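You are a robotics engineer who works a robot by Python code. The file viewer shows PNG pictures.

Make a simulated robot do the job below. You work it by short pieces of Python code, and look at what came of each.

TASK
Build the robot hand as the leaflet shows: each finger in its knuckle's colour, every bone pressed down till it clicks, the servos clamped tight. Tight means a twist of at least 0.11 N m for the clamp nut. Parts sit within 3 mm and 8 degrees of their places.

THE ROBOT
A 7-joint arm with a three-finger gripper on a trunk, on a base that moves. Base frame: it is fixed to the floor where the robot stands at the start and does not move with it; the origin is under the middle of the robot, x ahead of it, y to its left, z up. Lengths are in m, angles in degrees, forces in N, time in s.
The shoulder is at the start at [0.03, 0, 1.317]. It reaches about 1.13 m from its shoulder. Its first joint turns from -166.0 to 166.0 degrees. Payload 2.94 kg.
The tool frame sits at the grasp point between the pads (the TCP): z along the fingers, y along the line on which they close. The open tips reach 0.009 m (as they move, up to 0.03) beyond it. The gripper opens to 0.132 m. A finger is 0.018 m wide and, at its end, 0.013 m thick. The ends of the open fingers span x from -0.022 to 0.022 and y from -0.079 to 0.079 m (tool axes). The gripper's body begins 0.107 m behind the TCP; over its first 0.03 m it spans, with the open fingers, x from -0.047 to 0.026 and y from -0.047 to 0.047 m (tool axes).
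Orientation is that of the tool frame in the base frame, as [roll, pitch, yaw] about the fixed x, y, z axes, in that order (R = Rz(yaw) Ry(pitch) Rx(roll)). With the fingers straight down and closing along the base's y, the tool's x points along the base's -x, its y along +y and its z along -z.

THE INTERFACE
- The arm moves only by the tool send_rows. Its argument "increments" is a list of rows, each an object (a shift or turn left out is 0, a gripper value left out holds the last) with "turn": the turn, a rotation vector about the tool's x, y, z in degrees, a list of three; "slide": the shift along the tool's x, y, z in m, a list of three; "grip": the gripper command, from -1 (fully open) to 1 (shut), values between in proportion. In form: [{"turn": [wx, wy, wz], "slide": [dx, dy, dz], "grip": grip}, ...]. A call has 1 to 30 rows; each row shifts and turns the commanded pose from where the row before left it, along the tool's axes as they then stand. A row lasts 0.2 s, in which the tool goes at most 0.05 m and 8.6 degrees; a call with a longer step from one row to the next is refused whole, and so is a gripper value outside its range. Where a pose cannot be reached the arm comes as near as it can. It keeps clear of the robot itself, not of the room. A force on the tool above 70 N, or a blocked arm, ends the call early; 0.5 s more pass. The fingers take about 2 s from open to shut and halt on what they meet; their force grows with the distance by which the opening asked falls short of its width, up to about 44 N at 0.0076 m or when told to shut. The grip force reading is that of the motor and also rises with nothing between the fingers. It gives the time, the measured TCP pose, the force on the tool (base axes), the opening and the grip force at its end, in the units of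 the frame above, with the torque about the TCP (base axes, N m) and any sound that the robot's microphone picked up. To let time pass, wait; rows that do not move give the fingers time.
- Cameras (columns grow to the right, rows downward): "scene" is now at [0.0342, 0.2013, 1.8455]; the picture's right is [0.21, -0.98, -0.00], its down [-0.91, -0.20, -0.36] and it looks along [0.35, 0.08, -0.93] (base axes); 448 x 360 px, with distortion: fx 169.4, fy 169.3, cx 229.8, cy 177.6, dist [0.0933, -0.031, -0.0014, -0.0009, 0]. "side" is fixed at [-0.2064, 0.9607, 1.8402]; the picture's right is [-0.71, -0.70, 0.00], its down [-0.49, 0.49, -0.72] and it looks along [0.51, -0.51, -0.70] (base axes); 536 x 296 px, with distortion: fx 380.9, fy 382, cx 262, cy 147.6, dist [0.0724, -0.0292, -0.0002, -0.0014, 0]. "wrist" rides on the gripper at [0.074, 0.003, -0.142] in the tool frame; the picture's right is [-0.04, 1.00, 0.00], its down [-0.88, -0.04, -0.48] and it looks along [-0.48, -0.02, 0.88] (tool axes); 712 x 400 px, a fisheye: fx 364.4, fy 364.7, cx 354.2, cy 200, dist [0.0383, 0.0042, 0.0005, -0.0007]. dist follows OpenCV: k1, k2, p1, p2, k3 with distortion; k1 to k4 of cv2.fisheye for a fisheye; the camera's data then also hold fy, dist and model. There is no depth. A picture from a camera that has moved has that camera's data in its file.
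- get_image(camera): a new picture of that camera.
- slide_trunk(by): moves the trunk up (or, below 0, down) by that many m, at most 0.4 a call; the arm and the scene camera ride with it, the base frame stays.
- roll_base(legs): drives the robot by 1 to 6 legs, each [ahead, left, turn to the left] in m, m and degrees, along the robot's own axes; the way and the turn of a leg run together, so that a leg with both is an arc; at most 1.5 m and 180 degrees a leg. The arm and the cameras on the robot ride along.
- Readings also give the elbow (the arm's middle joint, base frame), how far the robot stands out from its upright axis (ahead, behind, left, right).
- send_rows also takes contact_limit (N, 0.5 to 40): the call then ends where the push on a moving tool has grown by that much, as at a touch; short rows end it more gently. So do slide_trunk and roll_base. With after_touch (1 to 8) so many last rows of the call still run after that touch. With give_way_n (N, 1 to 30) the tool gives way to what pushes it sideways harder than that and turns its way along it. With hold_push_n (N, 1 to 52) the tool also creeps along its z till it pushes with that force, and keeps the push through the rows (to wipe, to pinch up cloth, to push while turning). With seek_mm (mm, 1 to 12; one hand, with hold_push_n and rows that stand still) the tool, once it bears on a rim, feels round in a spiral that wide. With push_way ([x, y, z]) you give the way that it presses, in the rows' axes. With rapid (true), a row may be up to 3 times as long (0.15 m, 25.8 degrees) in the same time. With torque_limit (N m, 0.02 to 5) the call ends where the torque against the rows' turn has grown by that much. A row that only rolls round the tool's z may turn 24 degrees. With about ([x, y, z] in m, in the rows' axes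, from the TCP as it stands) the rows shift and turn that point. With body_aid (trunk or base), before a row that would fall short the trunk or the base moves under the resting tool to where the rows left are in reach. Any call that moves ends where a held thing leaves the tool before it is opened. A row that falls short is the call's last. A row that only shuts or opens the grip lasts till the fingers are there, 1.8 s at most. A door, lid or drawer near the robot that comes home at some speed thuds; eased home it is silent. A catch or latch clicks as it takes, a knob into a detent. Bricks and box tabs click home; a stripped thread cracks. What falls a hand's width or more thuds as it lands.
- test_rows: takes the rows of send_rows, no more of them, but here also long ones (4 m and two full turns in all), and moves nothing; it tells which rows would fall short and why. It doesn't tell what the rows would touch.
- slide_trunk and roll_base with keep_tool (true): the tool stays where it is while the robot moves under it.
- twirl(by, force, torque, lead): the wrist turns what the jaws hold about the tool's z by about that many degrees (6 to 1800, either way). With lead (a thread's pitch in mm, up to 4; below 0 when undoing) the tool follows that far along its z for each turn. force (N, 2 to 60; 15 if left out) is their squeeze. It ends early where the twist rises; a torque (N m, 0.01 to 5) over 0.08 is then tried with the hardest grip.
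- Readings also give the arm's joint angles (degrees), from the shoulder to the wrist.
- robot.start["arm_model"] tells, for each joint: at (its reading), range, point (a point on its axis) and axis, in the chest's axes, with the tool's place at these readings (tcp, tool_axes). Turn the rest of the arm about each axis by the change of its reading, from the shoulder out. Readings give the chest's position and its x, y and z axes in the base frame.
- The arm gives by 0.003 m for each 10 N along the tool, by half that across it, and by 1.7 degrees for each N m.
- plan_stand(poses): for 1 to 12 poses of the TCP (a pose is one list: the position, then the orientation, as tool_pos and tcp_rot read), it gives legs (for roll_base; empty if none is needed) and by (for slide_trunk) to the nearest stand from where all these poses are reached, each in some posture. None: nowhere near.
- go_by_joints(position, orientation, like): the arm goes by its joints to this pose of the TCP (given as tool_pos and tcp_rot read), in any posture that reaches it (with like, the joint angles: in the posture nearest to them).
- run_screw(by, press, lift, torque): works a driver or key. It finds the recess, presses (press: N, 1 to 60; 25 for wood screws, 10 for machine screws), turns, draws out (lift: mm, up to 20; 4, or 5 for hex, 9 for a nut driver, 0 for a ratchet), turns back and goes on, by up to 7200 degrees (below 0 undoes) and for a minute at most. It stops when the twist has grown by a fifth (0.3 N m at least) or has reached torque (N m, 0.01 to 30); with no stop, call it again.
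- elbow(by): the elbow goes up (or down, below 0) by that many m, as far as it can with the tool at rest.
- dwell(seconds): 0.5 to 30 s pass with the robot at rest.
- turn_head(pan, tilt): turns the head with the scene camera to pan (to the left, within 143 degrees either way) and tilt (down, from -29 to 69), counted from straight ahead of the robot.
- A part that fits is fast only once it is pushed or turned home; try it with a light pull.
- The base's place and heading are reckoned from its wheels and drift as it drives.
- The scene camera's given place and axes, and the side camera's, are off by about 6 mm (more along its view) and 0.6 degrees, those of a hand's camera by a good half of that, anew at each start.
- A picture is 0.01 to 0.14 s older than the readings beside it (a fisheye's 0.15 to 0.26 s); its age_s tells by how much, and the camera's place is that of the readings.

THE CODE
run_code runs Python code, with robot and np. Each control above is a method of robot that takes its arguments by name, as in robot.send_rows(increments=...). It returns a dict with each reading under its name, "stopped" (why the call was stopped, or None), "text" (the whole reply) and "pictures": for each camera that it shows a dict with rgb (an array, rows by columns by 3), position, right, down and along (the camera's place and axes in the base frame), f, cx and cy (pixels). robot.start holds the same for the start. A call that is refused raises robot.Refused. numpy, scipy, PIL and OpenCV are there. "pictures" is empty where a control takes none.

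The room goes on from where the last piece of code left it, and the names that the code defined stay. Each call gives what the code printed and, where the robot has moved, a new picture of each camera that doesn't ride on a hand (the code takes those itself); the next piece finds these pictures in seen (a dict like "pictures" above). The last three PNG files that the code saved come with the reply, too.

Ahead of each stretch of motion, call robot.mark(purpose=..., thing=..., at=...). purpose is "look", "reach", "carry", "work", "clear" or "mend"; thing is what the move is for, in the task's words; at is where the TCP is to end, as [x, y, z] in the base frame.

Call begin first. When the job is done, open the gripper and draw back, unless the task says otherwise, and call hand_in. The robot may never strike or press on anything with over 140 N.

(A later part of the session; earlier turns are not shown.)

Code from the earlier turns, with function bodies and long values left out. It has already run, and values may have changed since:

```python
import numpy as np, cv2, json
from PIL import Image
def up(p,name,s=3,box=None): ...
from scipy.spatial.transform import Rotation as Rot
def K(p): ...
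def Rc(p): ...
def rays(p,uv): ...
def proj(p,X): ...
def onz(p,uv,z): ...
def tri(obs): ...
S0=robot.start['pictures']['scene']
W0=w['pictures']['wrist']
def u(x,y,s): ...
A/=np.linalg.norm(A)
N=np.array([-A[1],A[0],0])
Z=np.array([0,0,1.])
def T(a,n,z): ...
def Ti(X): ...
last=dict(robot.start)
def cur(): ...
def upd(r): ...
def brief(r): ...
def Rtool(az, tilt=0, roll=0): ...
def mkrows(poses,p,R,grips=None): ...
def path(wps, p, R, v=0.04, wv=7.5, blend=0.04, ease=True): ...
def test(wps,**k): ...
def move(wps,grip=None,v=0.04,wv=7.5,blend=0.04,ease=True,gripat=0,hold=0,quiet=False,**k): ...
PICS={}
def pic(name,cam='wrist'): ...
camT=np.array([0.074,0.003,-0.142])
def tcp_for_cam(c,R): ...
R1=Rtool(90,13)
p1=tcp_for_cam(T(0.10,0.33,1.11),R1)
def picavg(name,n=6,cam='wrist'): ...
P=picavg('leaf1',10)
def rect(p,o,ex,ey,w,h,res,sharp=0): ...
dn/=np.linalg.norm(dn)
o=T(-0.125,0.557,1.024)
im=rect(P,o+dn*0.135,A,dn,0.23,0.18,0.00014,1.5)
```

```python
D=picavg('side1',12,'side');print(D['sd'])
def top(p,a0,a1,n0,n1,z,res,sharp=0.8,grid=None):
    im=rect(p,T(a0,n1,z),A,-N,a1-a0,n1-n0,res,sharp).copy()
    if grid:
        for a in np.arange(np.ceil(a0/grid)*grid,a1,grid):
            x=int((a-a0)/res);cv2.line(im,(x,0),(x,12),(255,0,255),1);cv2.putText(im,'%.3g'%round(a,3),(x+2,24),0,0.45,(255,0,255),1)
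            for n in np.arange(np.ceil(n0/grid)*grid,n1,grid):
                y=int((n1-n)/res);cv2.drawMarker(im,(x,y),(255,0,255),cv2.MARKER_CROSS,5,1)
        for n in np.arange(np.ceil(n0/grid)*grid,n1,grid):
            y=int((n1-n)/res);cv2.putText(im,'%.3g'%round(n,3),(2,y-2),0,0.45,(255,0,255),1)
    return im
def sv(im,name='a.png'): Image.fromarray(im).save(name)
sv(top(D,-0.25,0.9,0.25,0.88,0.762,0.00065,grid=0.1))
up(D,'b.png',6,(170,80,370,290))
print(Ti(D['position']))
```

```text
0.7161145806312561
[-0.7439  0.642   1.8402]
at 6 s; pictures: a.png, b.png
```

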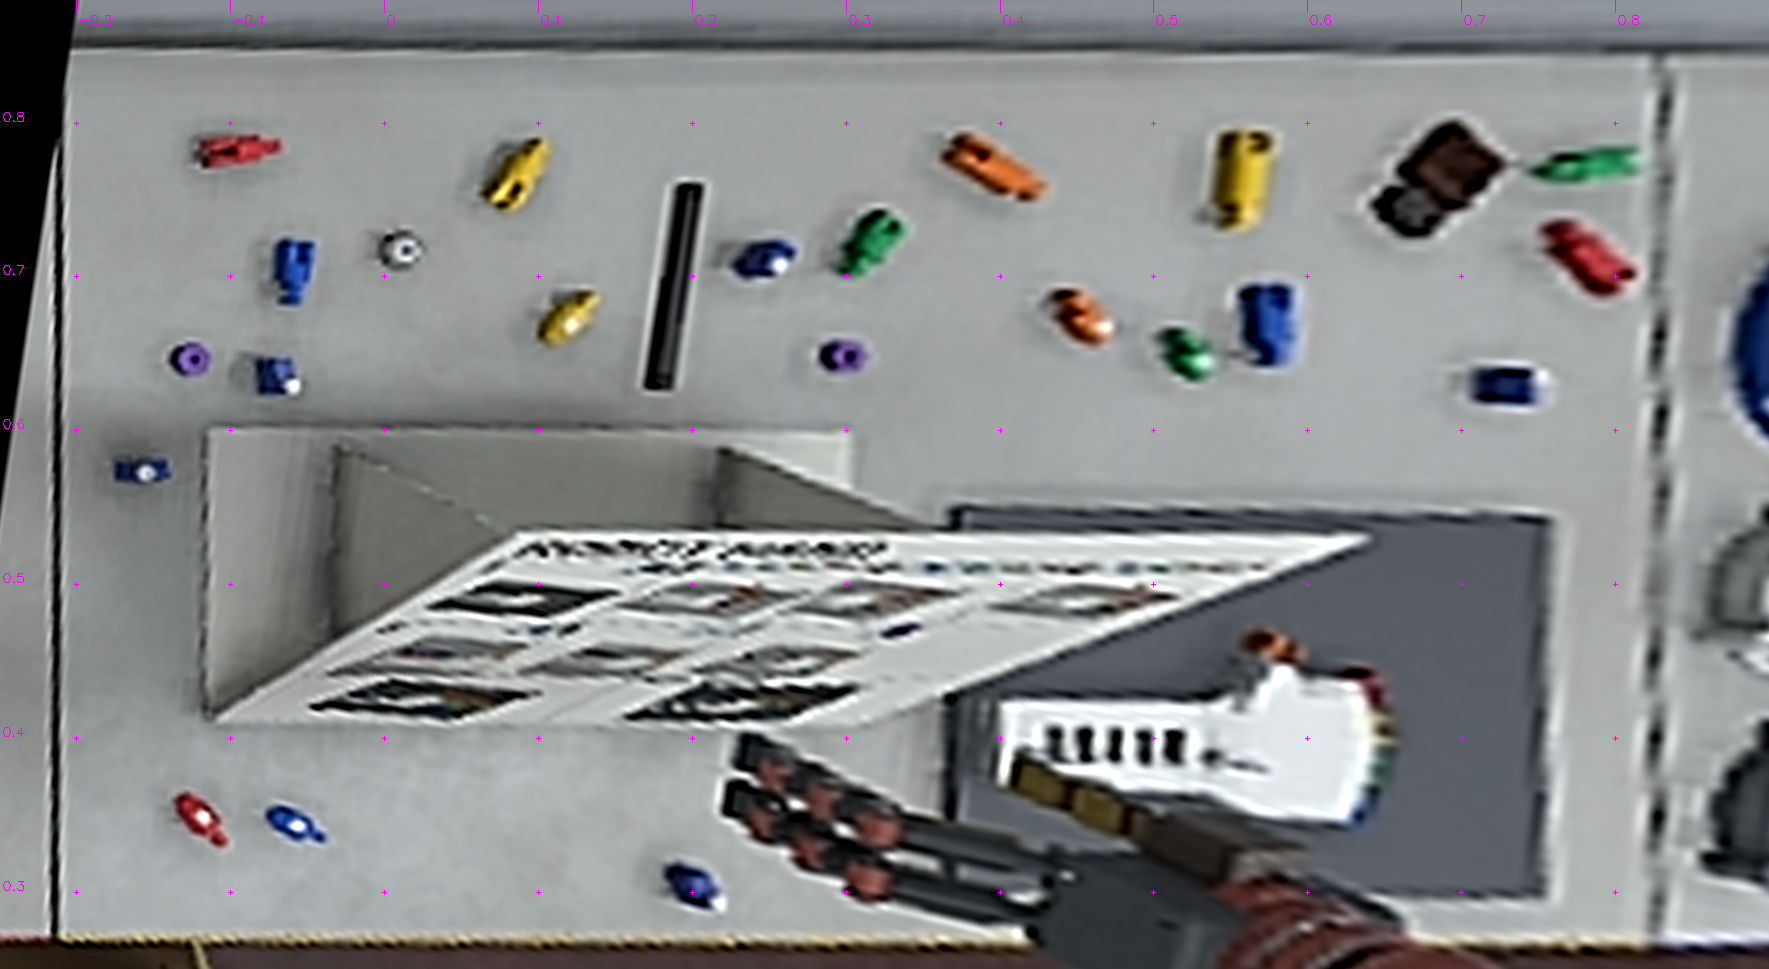

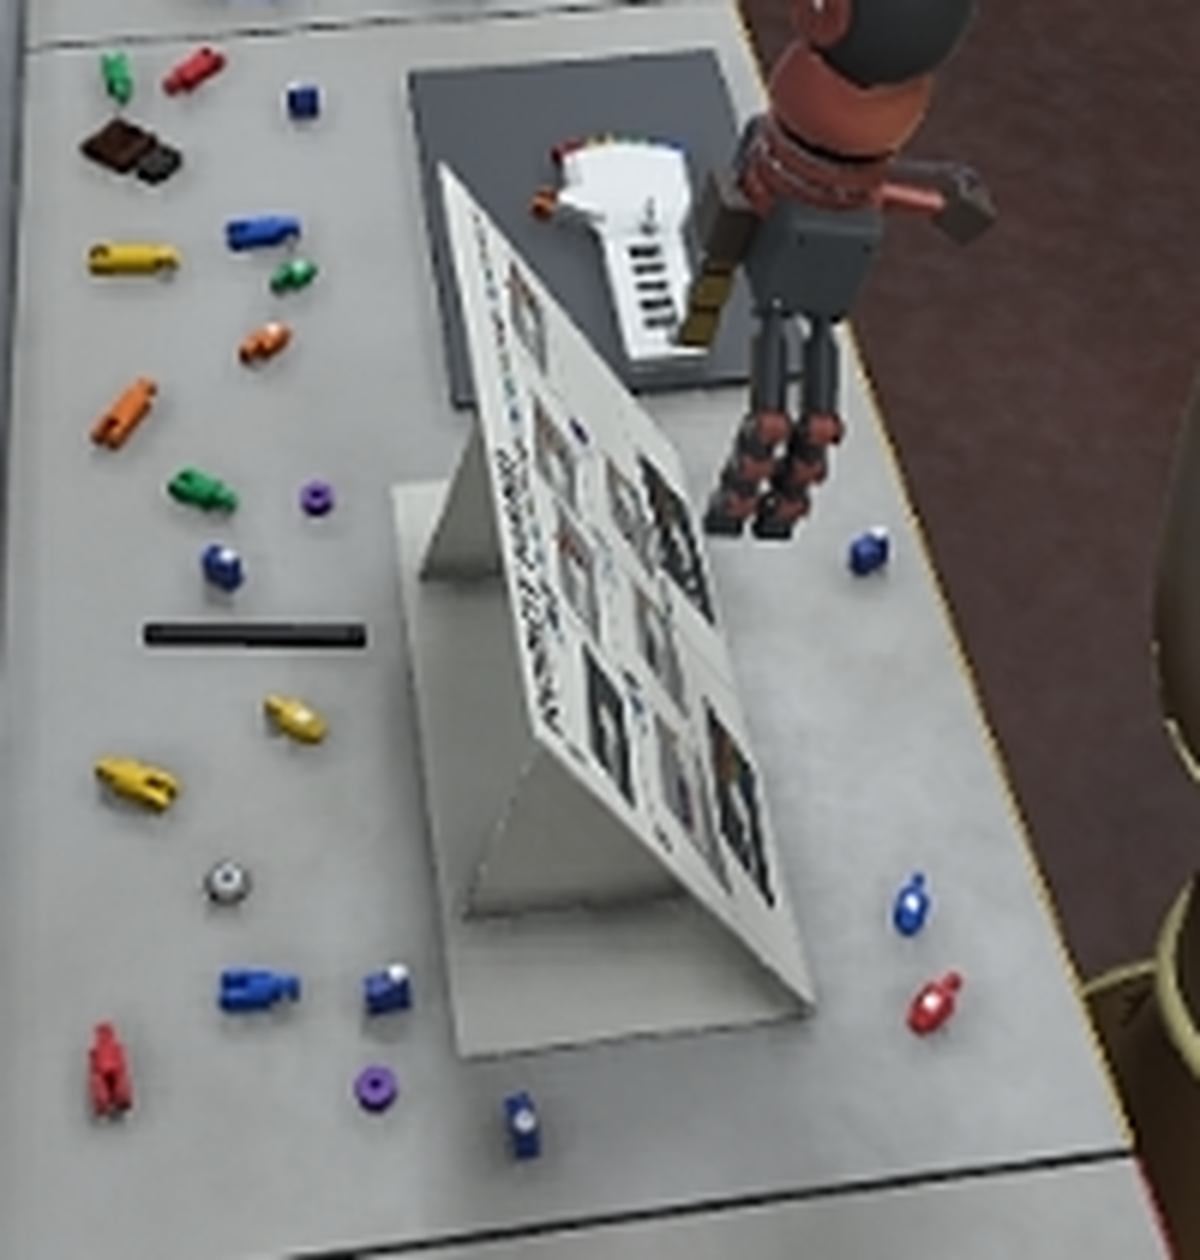

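```python
D=PICS['side1'];S=picavg('scene1',6,'scene')
def draw(p,s,curves,box=None):
    im=np.array(Image.fromarray(p['rgb']).resize((int(p['rgb'].shape[1]*s),int(p['rgb'].shape[0]*s)),Image.LANCZOS))
    for X,c in curves:
        uv=(proj(p,X)+.5)*s-.5
        if len(uv)==1: cv2.drawMarker(im,tuple(np.round(uv[0]).astype(int)),c,cv2.MARKER_CROSS,12,1)
        else: cv2.polylines(im,[np.round(uv*16).astype(np.int32)],False,c,1,cv2.LINE_AA,4)
    if box: im=im[int(box[1]*s):int(box[3]*s),int(box[0]*s):int(box[2]*s)]
    return im
def circ(c,r,n=60):
    t=np.linspace(0,2*np.pi,n);return np.array(c)+r*np.c_[np.cos(t),np.sin(t),0*t]
cs=[(circ((0,0,1.14),0.2),(255,0,0)),(circ((0,0,0.85),0.2),(0,255,0)),(circ((0,0,0.55),0.14),(0,0,255)),(circ((0,0,0.25),0.28),(0,255,255))]
sv(draw(D,3,cs),'a.png');sv(draw(S,5,cs,(150,130,400,360)),'b.png')
```

```text
at 6 s; pictures: a.png, b.png
```

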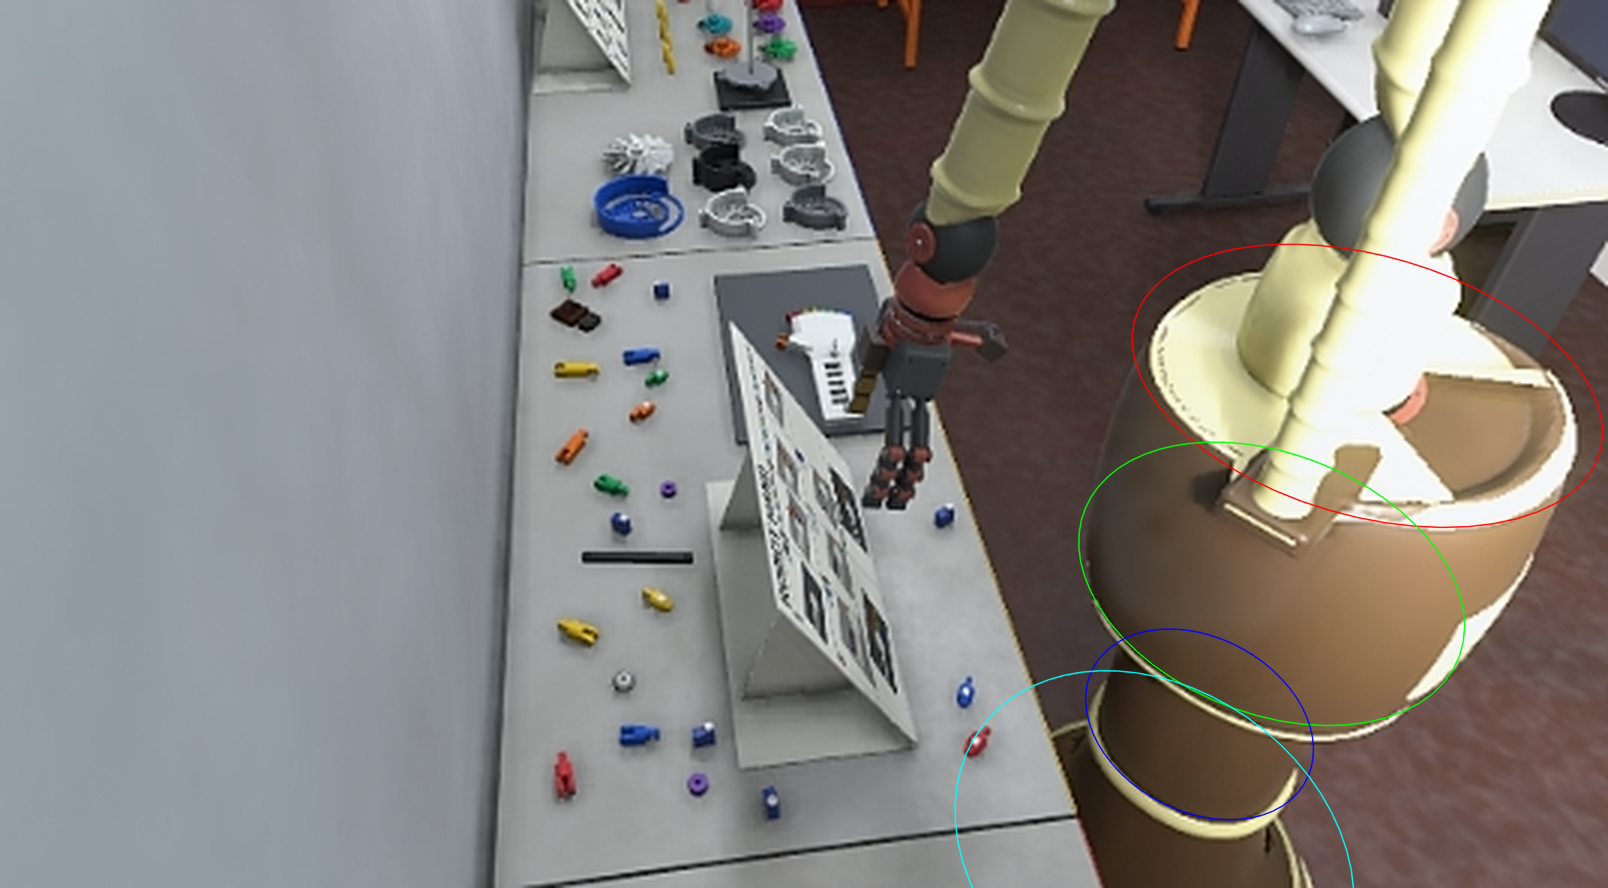

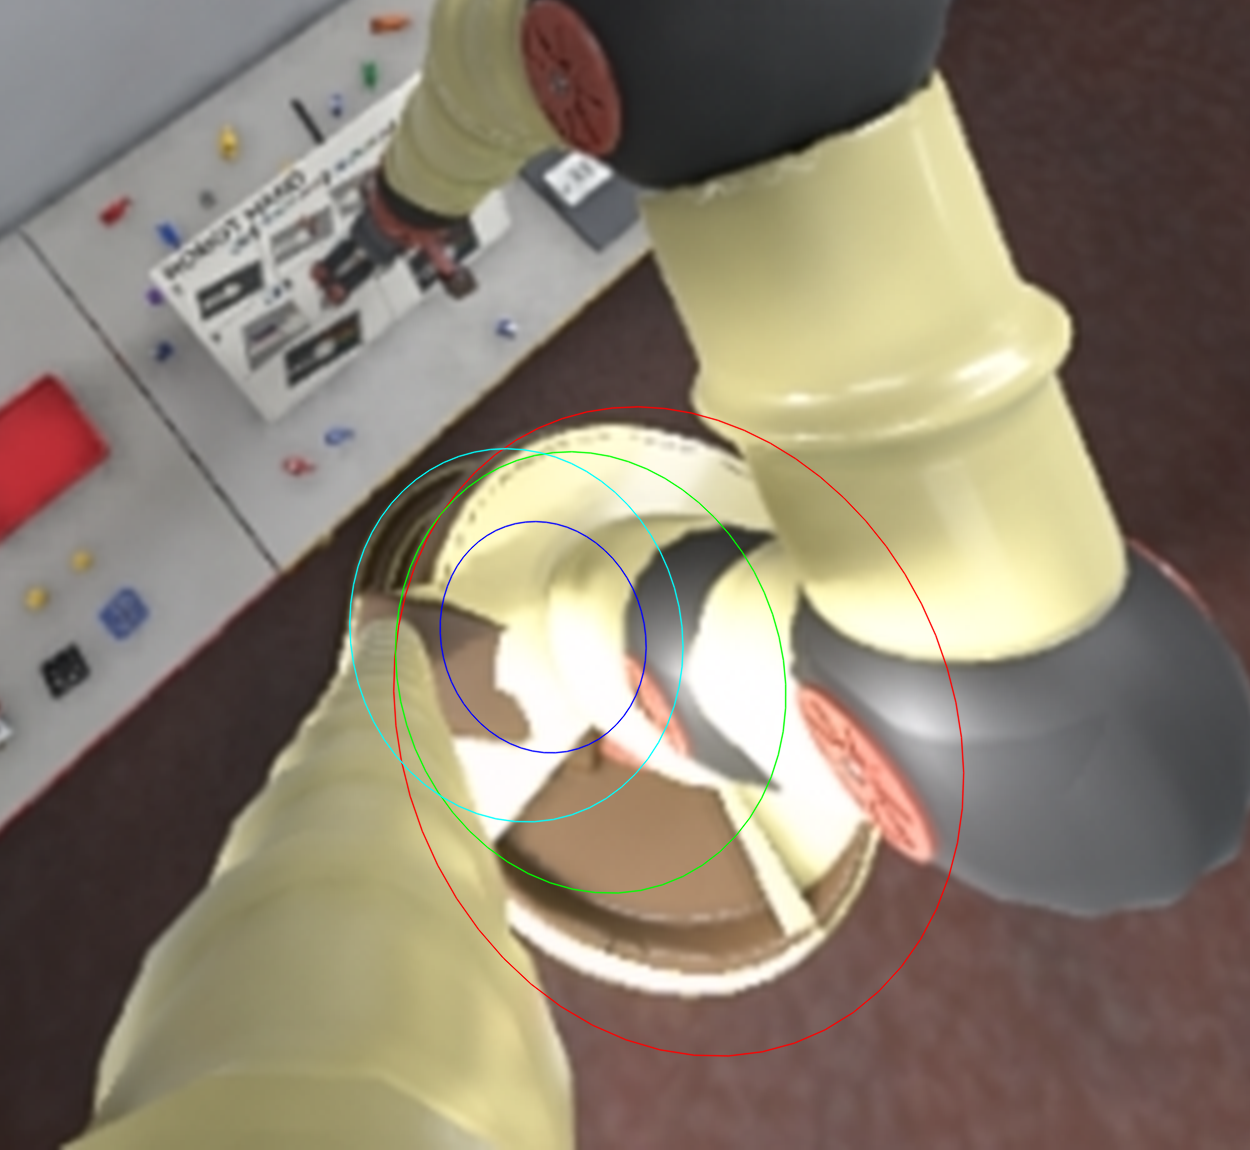

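```python
print('desk foot',Ti(onz(D,[u(1150,210,3),u(1300,195,3)],0.0)),Ti(onz(S0,[u(1205,855,3),u(1290,920,3)],0.0)))
print('desk top',Ti(onz(D,[u(1490,205,3),u(1245,10,3)],0.74)))
print('table leg',Ti(onz(W0,[u(700,277,2)],0.0)))
AM=robot.start['arm_model']
def fk(q,chest=None):
    Rr=np.eye(3);t=np.zeros(3);pts=[]
    for i in range(7):
        pt=np.array(AM['point'][i]);ax=np.array(AM['axis'][i]);ax/=np.linalg.norm(ax)
        pts.append(Rr@pt+t)
        Ri=Rot.from_rotvec(ax*np.radians(q[i]-AM['at'][i])).as_matrix()
        t=t+Rr@(pt-Ri@pt);Rr=Rr@Ri
    pts.append(Rr@np.array(AM['tcp'])+t);Rt=Rr@np.array(AM['tool_axes']).T
    cp,ca=chest if chest is not None else (np.array(last['chest position']),np.array(last['chest axes']).T)
    return np.array(pts)@ca.T+cp,ca@Rt
pts,Rt=fk(last['joint angles']);print(Ti(pts),Ti(last['tool_pos']),last['elbow'],pts[3])
pts,_=fk([0,90,0,8,0,80,0]);print(np.linalg.norm(pts[5]-pts[1]),np.linalg.norm(pts[7]-pts[5]))
poses=[]
for a,n in [(0.575,0.67),(0.558,0.763),(0.395,0.772),(0.78,0.71),(0.78,0.775),(0.66,0.4)]:
    poses.append(T(a,n,0.785).tolist()+Rtool(90).as_euler('xyz',degrees=True).tolist())
print(robot.plan_stand(poses=poses)['text'])
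```

```text
desk foot [[ 1.9522 -0.8128  0.    ]
 [ 1.9595 -1.2689  0.    ]] [[ 0.8594 -1.053   0.    ]
 [ 0.8962 -1.2999  0.    ]]
desk top [[ 0.7908 -0.7989  0.74  ]
 [ 1.5986 -0.7203  0.74  ]]
table leg [[0.8085 0.3195 0.    ]]
[[0.0208 0.0199 1.1389]
 [0.0203 0.0202 1.3169]
 [0.0216 0.0294 1.5403]
 [0.0653 0.2279 1.6425]
 [0.0818 0.3004 1.5257]
 [0.0985 0.3712 1.2546]
 [0.0986 0.387  1.1864]
 [0.0989 0.4315 0.9934]] [0.1006 0.4341 0.9908] [0.1922, 0.1365, 1.6419] [0.1895 0.1424 1.6425]
0.8638088995892286 0.2680087783844444
legs: [[0.45, -0.15, 0.0]]
by: 0.0
at 6 s; pictures: scene, side
```

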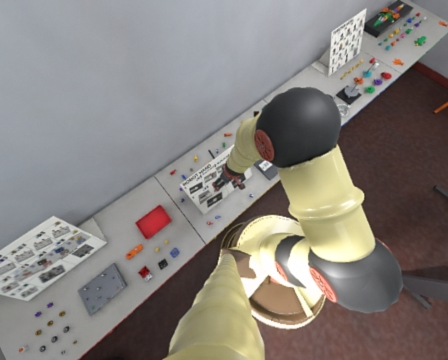

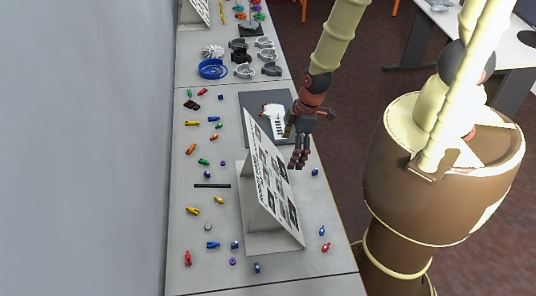

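```python
d=T(0.47,0.012,0)
robot.mark(purpose='reach',thing='first bones (stand by the palm)',at=(np.array(last['tool_pos'])+d-Z*0.08).tolist())
r=upd(robot.roll_base(legs=[[float(d[0]),float(d[1]),0]]));brief(r);print(r['robot x, y, heading'])
P=picavg('palm0',4);sv(top(P,0.35,0.8,0.28,0.6,0.775,0.0003,grid=0.05),'a.png')
r=upd(robot.slide_trunk(by=-0.08));brief(r)
P=picavg('palm1',4);up(P,'b.png',2)
```

```text
t 9.6 stop None pos [0.7203, 0.0151, 0.991] anz [0.5656 0.4463 0.991 ] rot [179.9, 12.9, -126.8] F [-0.3, -0.1, -0.4] Tq [0.01, -0.01, 0.01] gap 0.1317 gf 0.2 q [-40.7, 2.3, 50.5, 112.2, 51.4, 3.6, -63.5]
[0.3806, -0.2708, 0.0]
t 11.1 stop None pos [0.7224, 0.0141, 0.9104] anz [0.5679 0.4468 0.9104] rot [179.9, 13.0, -127.0] F [0.5, 0.2, -0.2] Tq [0.05, 0.02, 0.0] gap 0.1317 gf 0.1 q [-40.4, 1.4, 52.8, 110.6, 50.4, 3.8, -62.7]
at 11 s; pictures: scene, side, a.png, b.png
```

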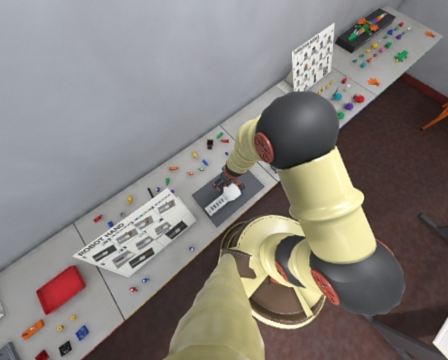

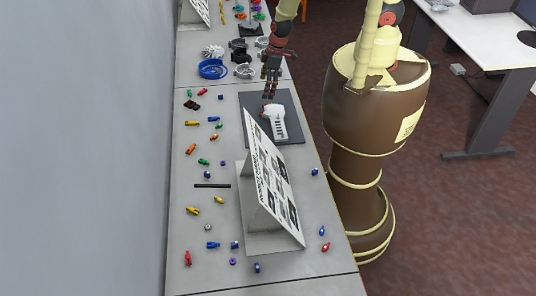

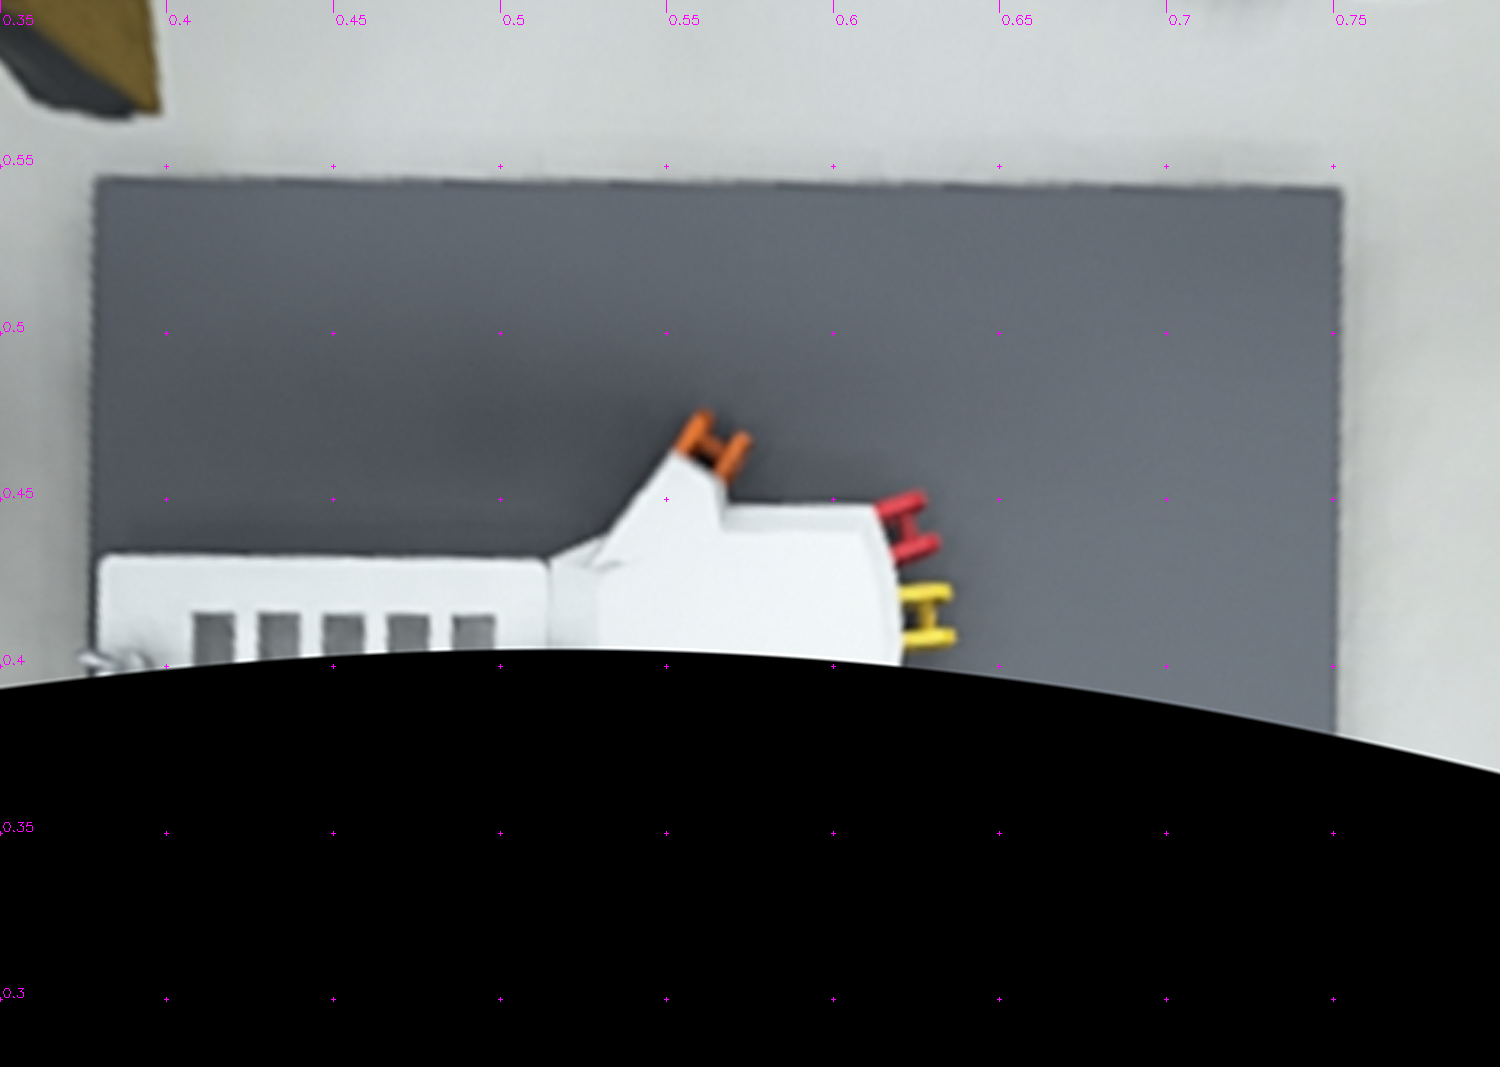

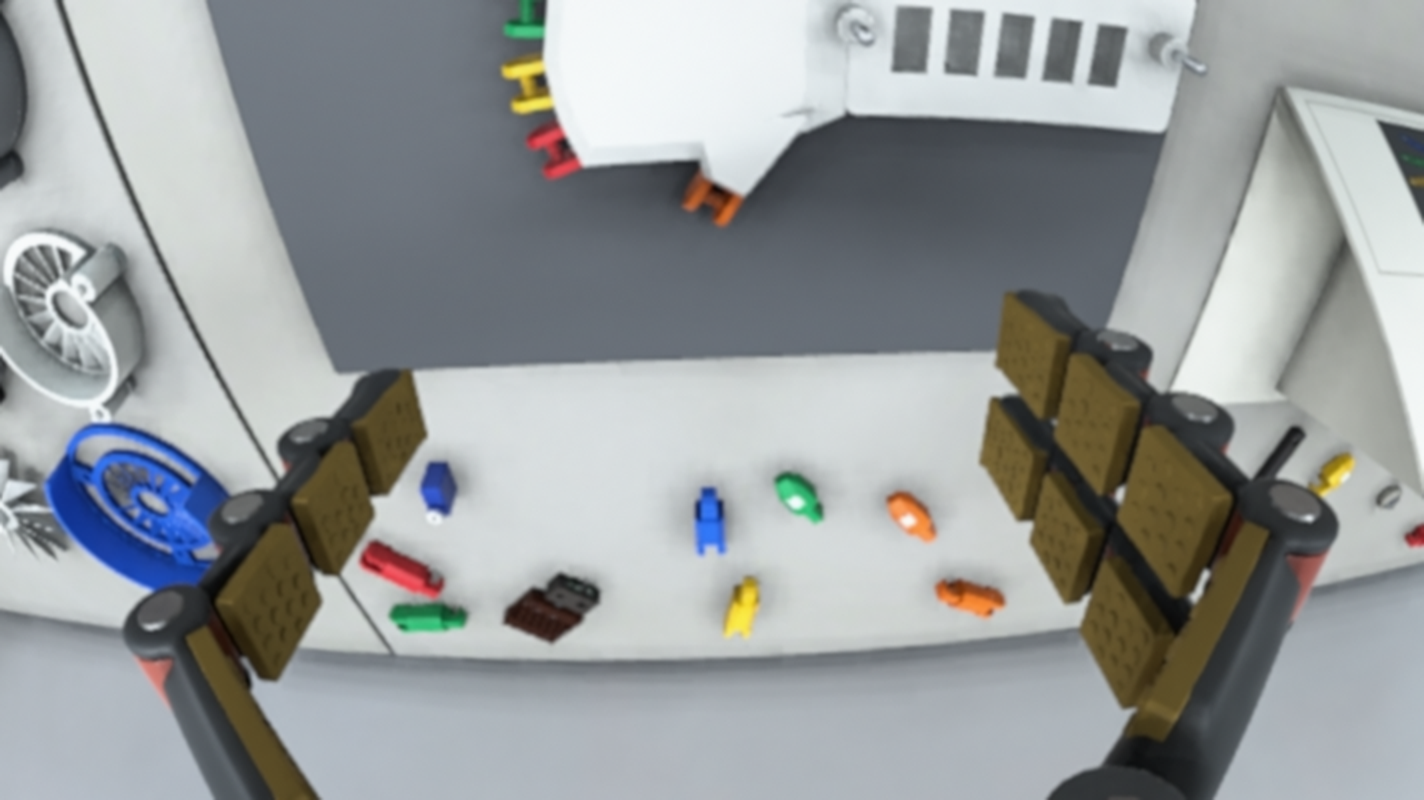

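```python
p1=T(0.655,0.40,0.825)
robot.mark(purpose='look',thing='knuckles of the palm',at=p1.tolist())
r=move([(p1,Rtool(0))])
P=picavg('palm2',6);up(P,'a.png',2.2)
sv(top(P,0.52,0.70,0.32,0.50,0.775,0.00014,grid=0.01),'b.png')
```

```text
t 14.9 stop None pos [0.765, -0.0749, 0.8252] anz [0.6555 0.4014 0.8252] rot [-179.8, 0.0, 142.9] F [-0.2, -0.8, -0.7] Tq [-0.02, -0.01, 0.0] gap 0.1317 gf 0.0 q [-28.8, 46.6, 2.7, 130.7, 86.2, 0.0, -20.1]
  >> joints allow a turn about the tool's z of: [270.0, -360.0]
at 15 s; pictures: scene, side, a.png, b.png
```

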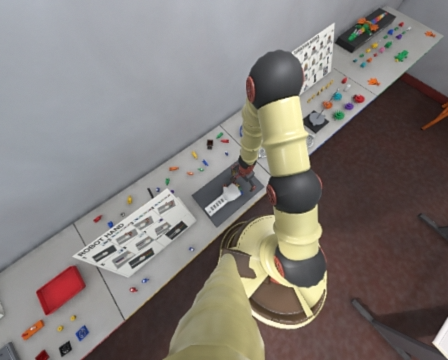

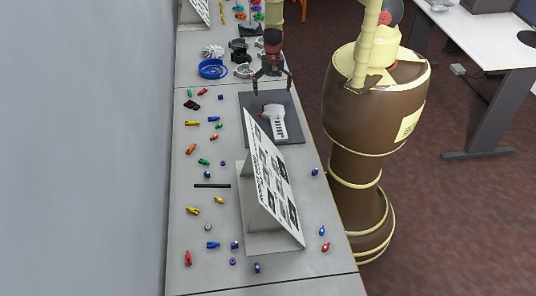

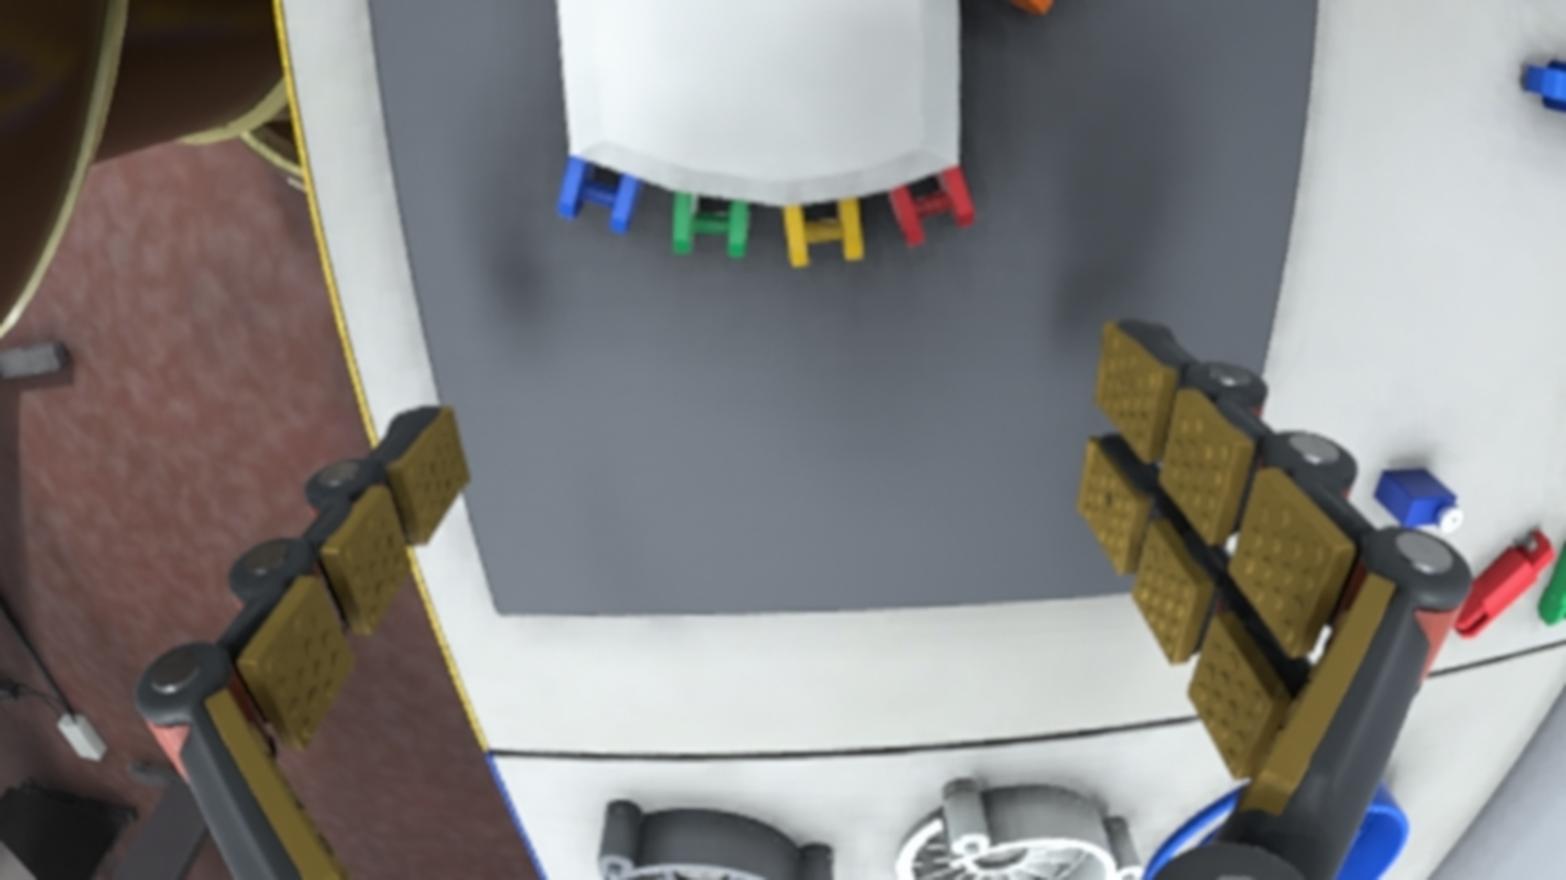

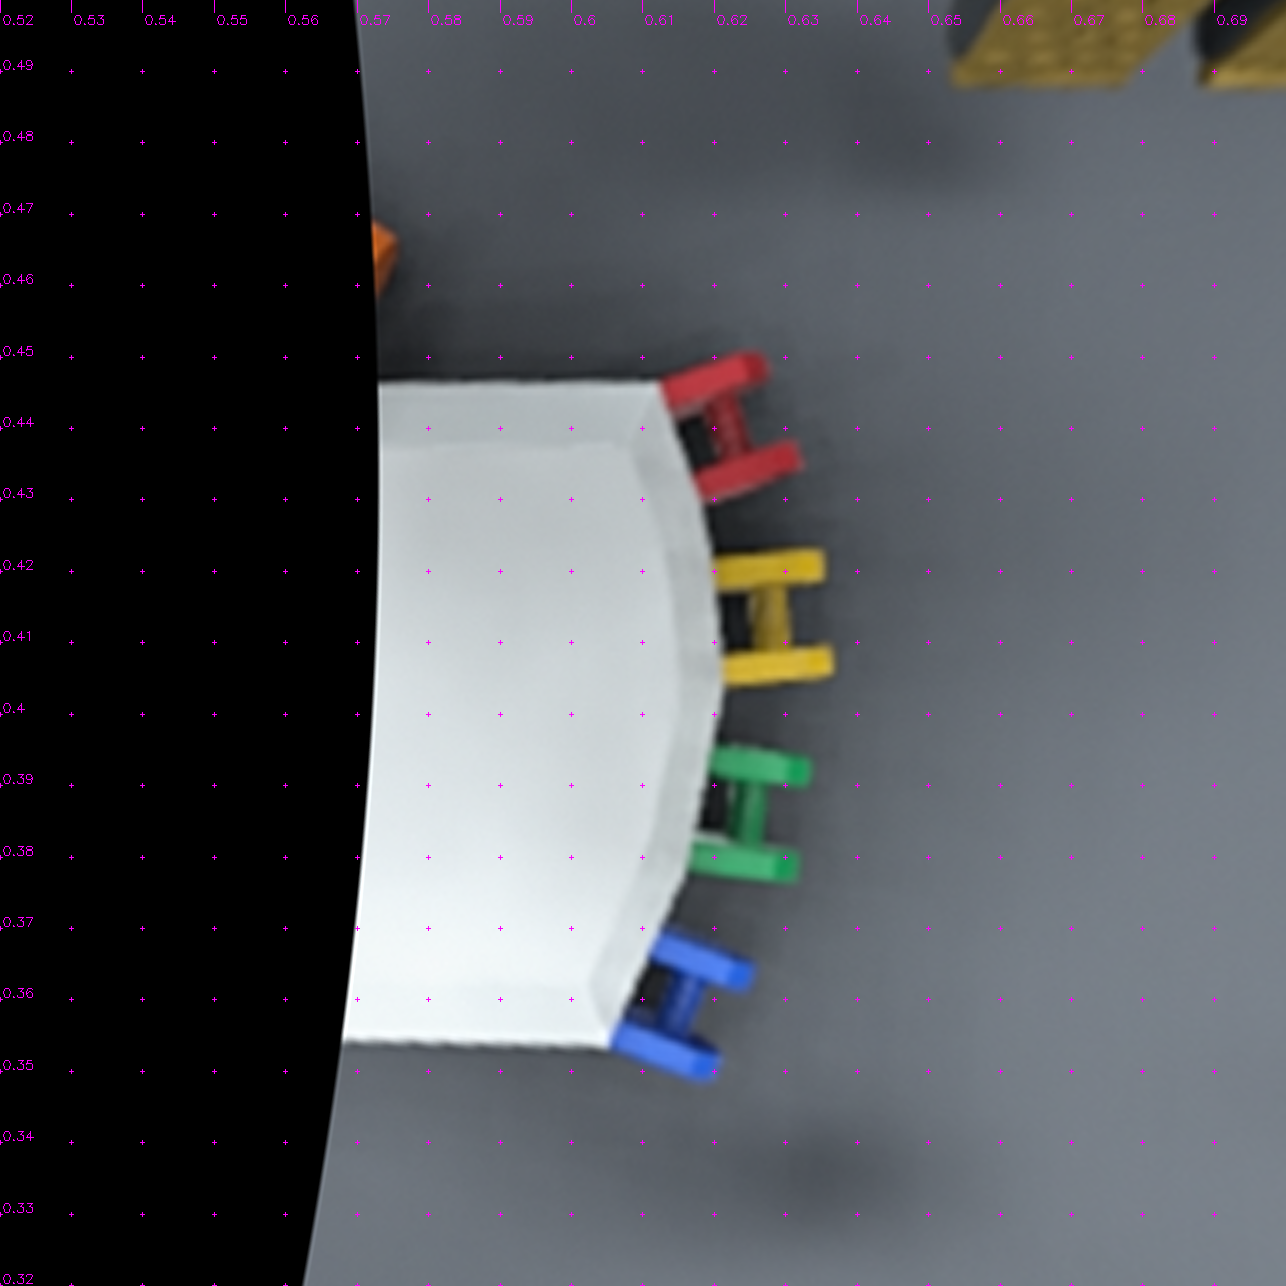

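```python
P=PICS['palm1']
sv(top(P,0.35,0.85,0.58,0.85,0.764,0.0003,grid=0.02),'a.png')
P=PICS['palm0']
sv(top(P,0.35,0.85,0.58,0.85,0.764,0.0003,grid=0.02),'b.png')
up(PICS['palm2'],'c.png',9,(600,190,712,310))
```

```text
at 15 s; pictures: a.png, b.png, c.png
```

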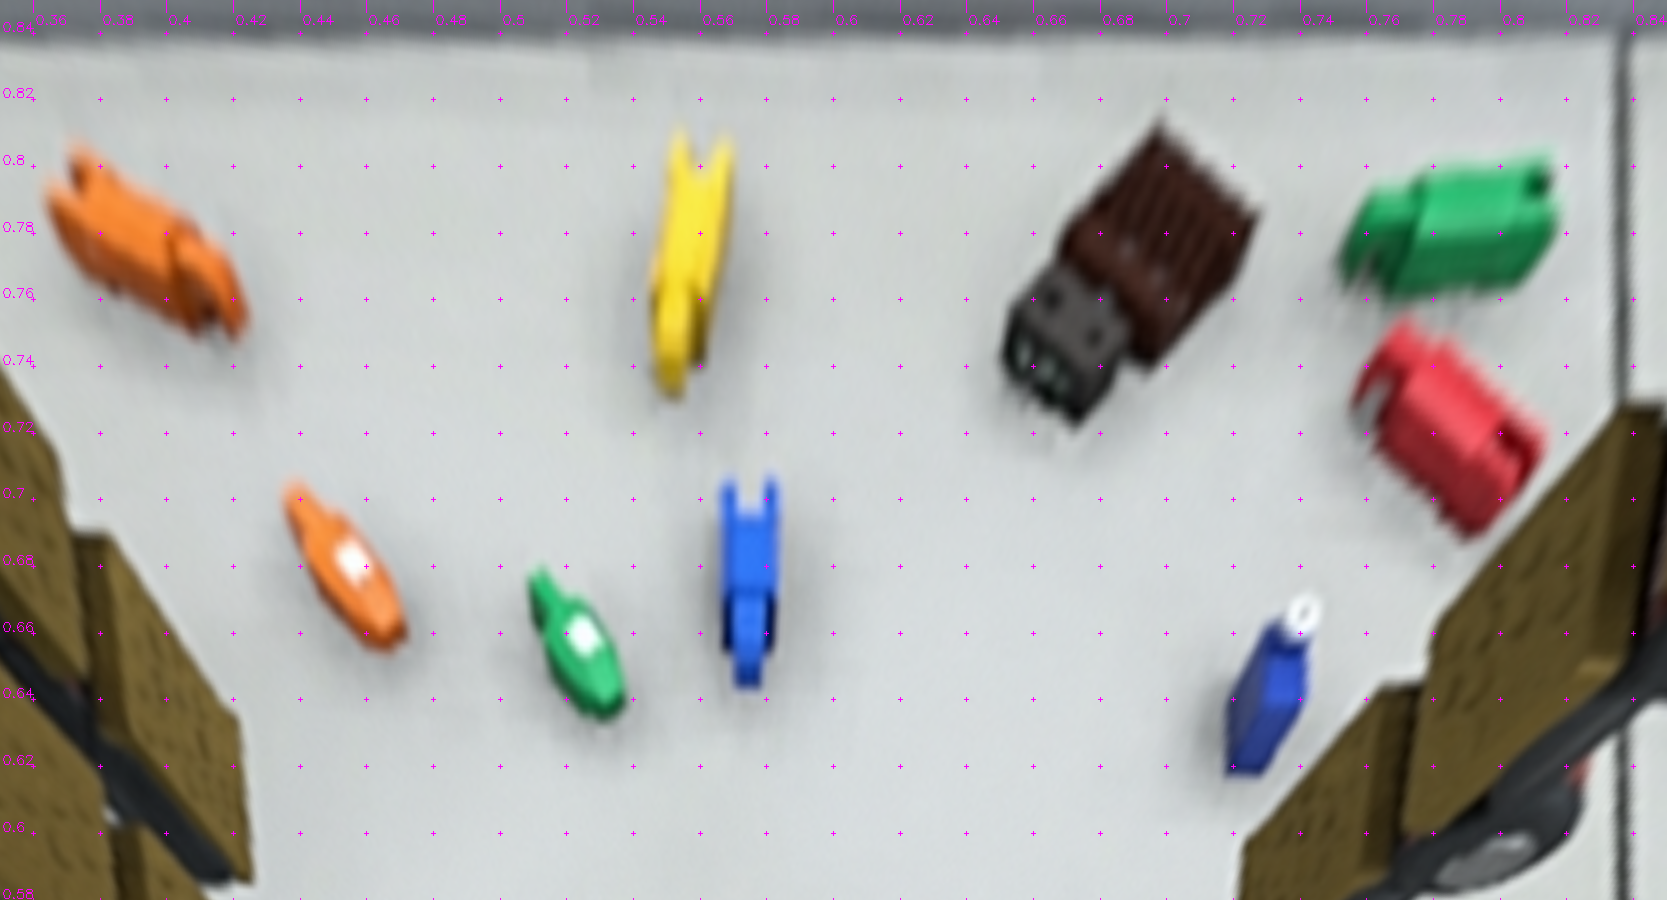

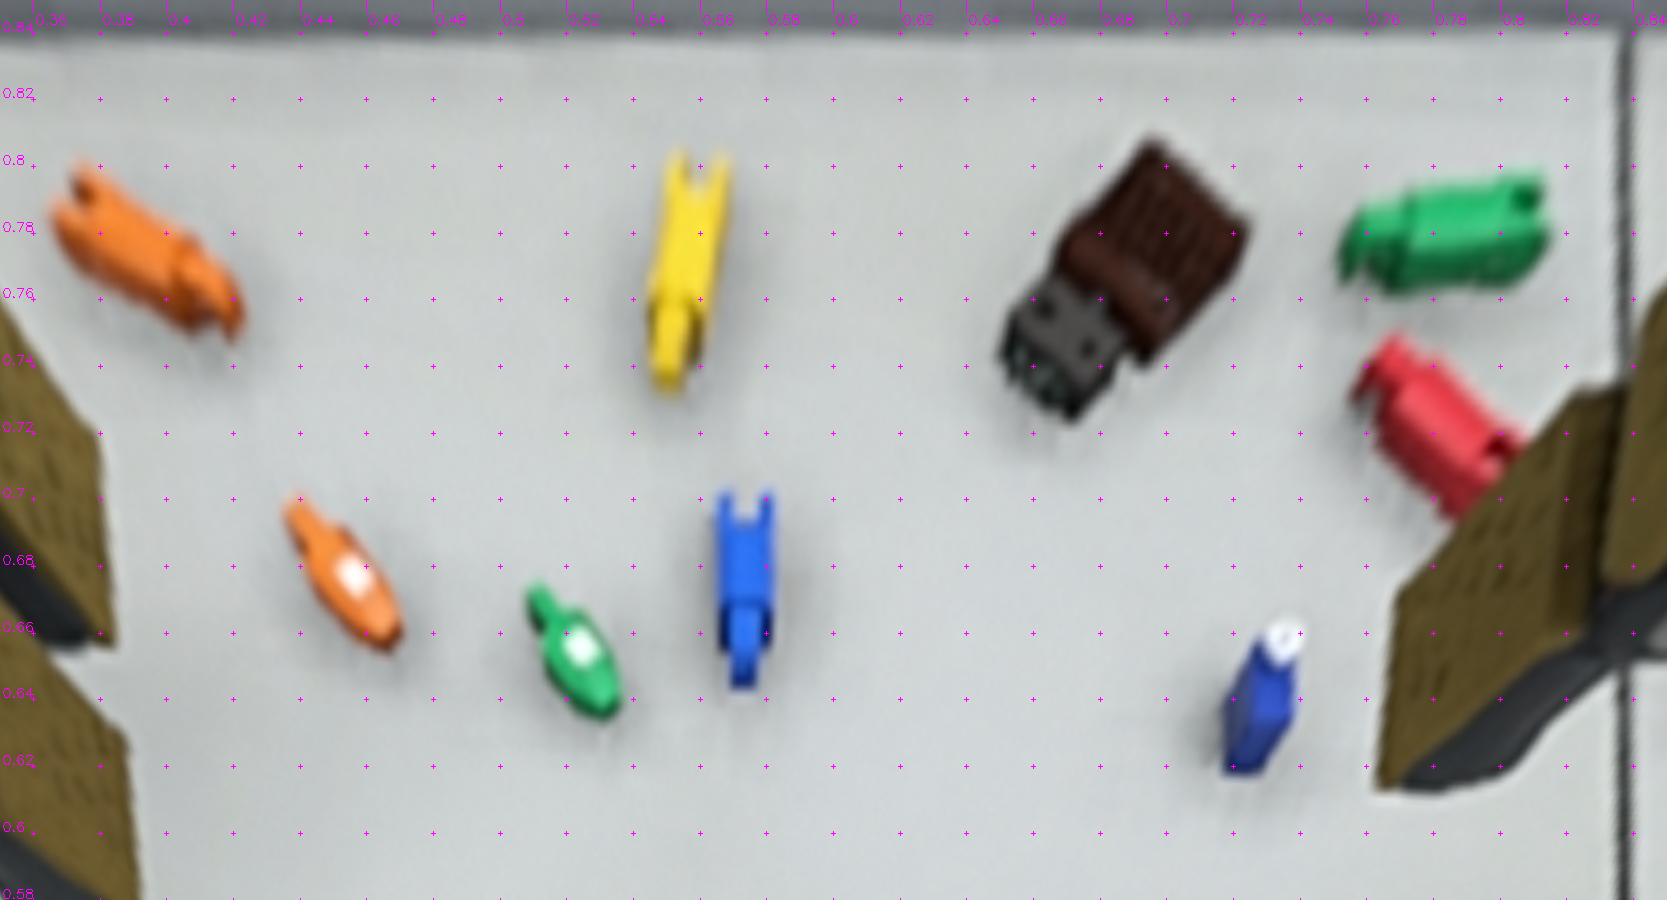

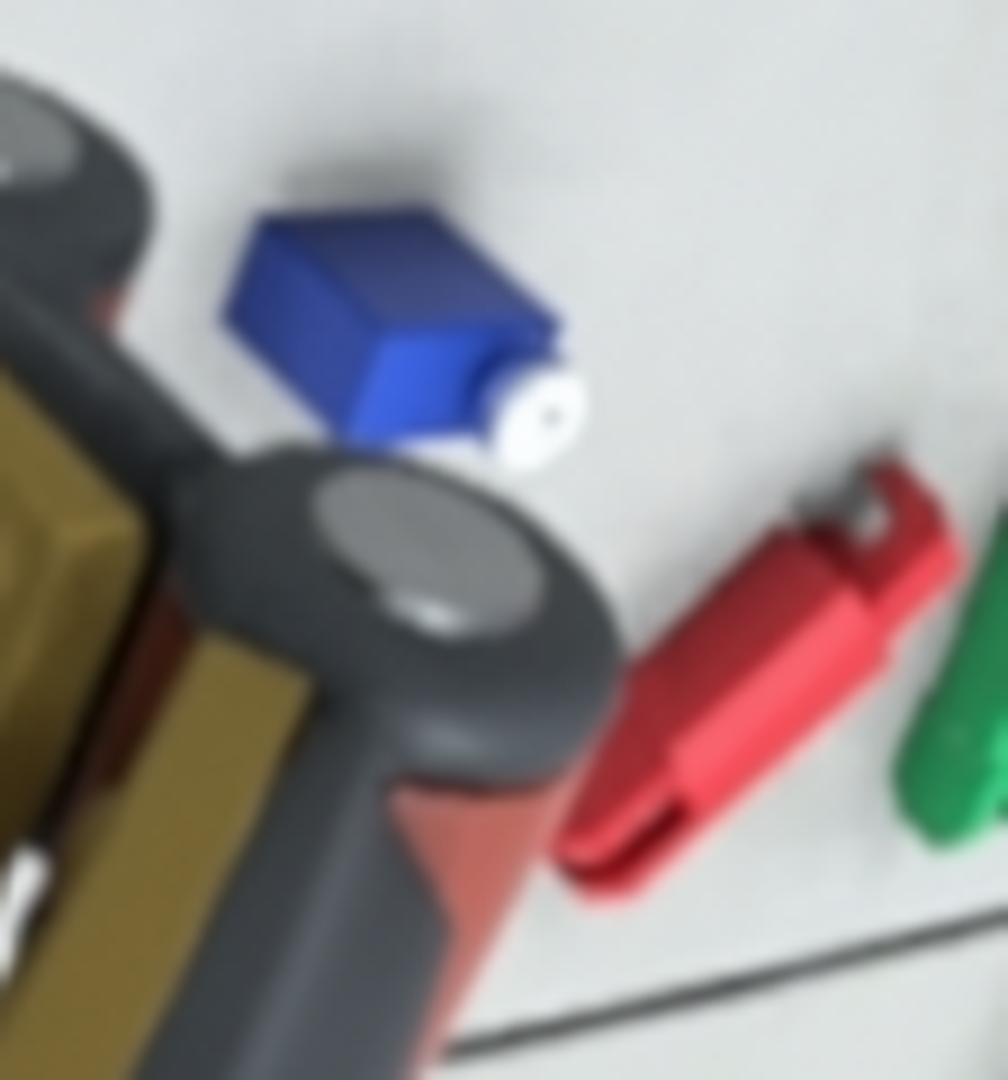

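```python
def G(w): return float(1-w/0.066)
p1=T(0.574,0.672,0.822)
test([(T(0.63,0.48,0.85),Rtool(25)),(T(0.59,0.6,0.85),Rtool(70)),(p1,Rtool(90))])
robot.mark(purpose='reach',thing='blue base bone',at=p1.tolist())
r=move([(T(0.615,0.53,0.86),Rtool(45)),(p1,Rtool(90))],grip=G(0.034),blend=0.1)
P=picavg('b1h',6);up(P,'a.png',2.2)
sv(top(P,0.49,0.63,0.61,0.75,0.764,0.00012,grid=0.01),'b.png')
```

```text
every row is in reach
t 20.1 stop None pos [0.8614, 0.1878, 0.8221] anz [0.574  0.6692 0.8221] rot [180.0, -0.1, -126.9] F [0.1, -0.3, 0.9] Tq [0.02, -0.01, 0.02] gap 0.0341 gf 0.1 q [-45.4, 66.2, -14.7, 100.3, 0.3, 28.0, -7.9]
  >> joints allow a turn about the tool's z of: [180.0, -160.0]
at 20 s; pictures: scene, side, a.png, b.png
```

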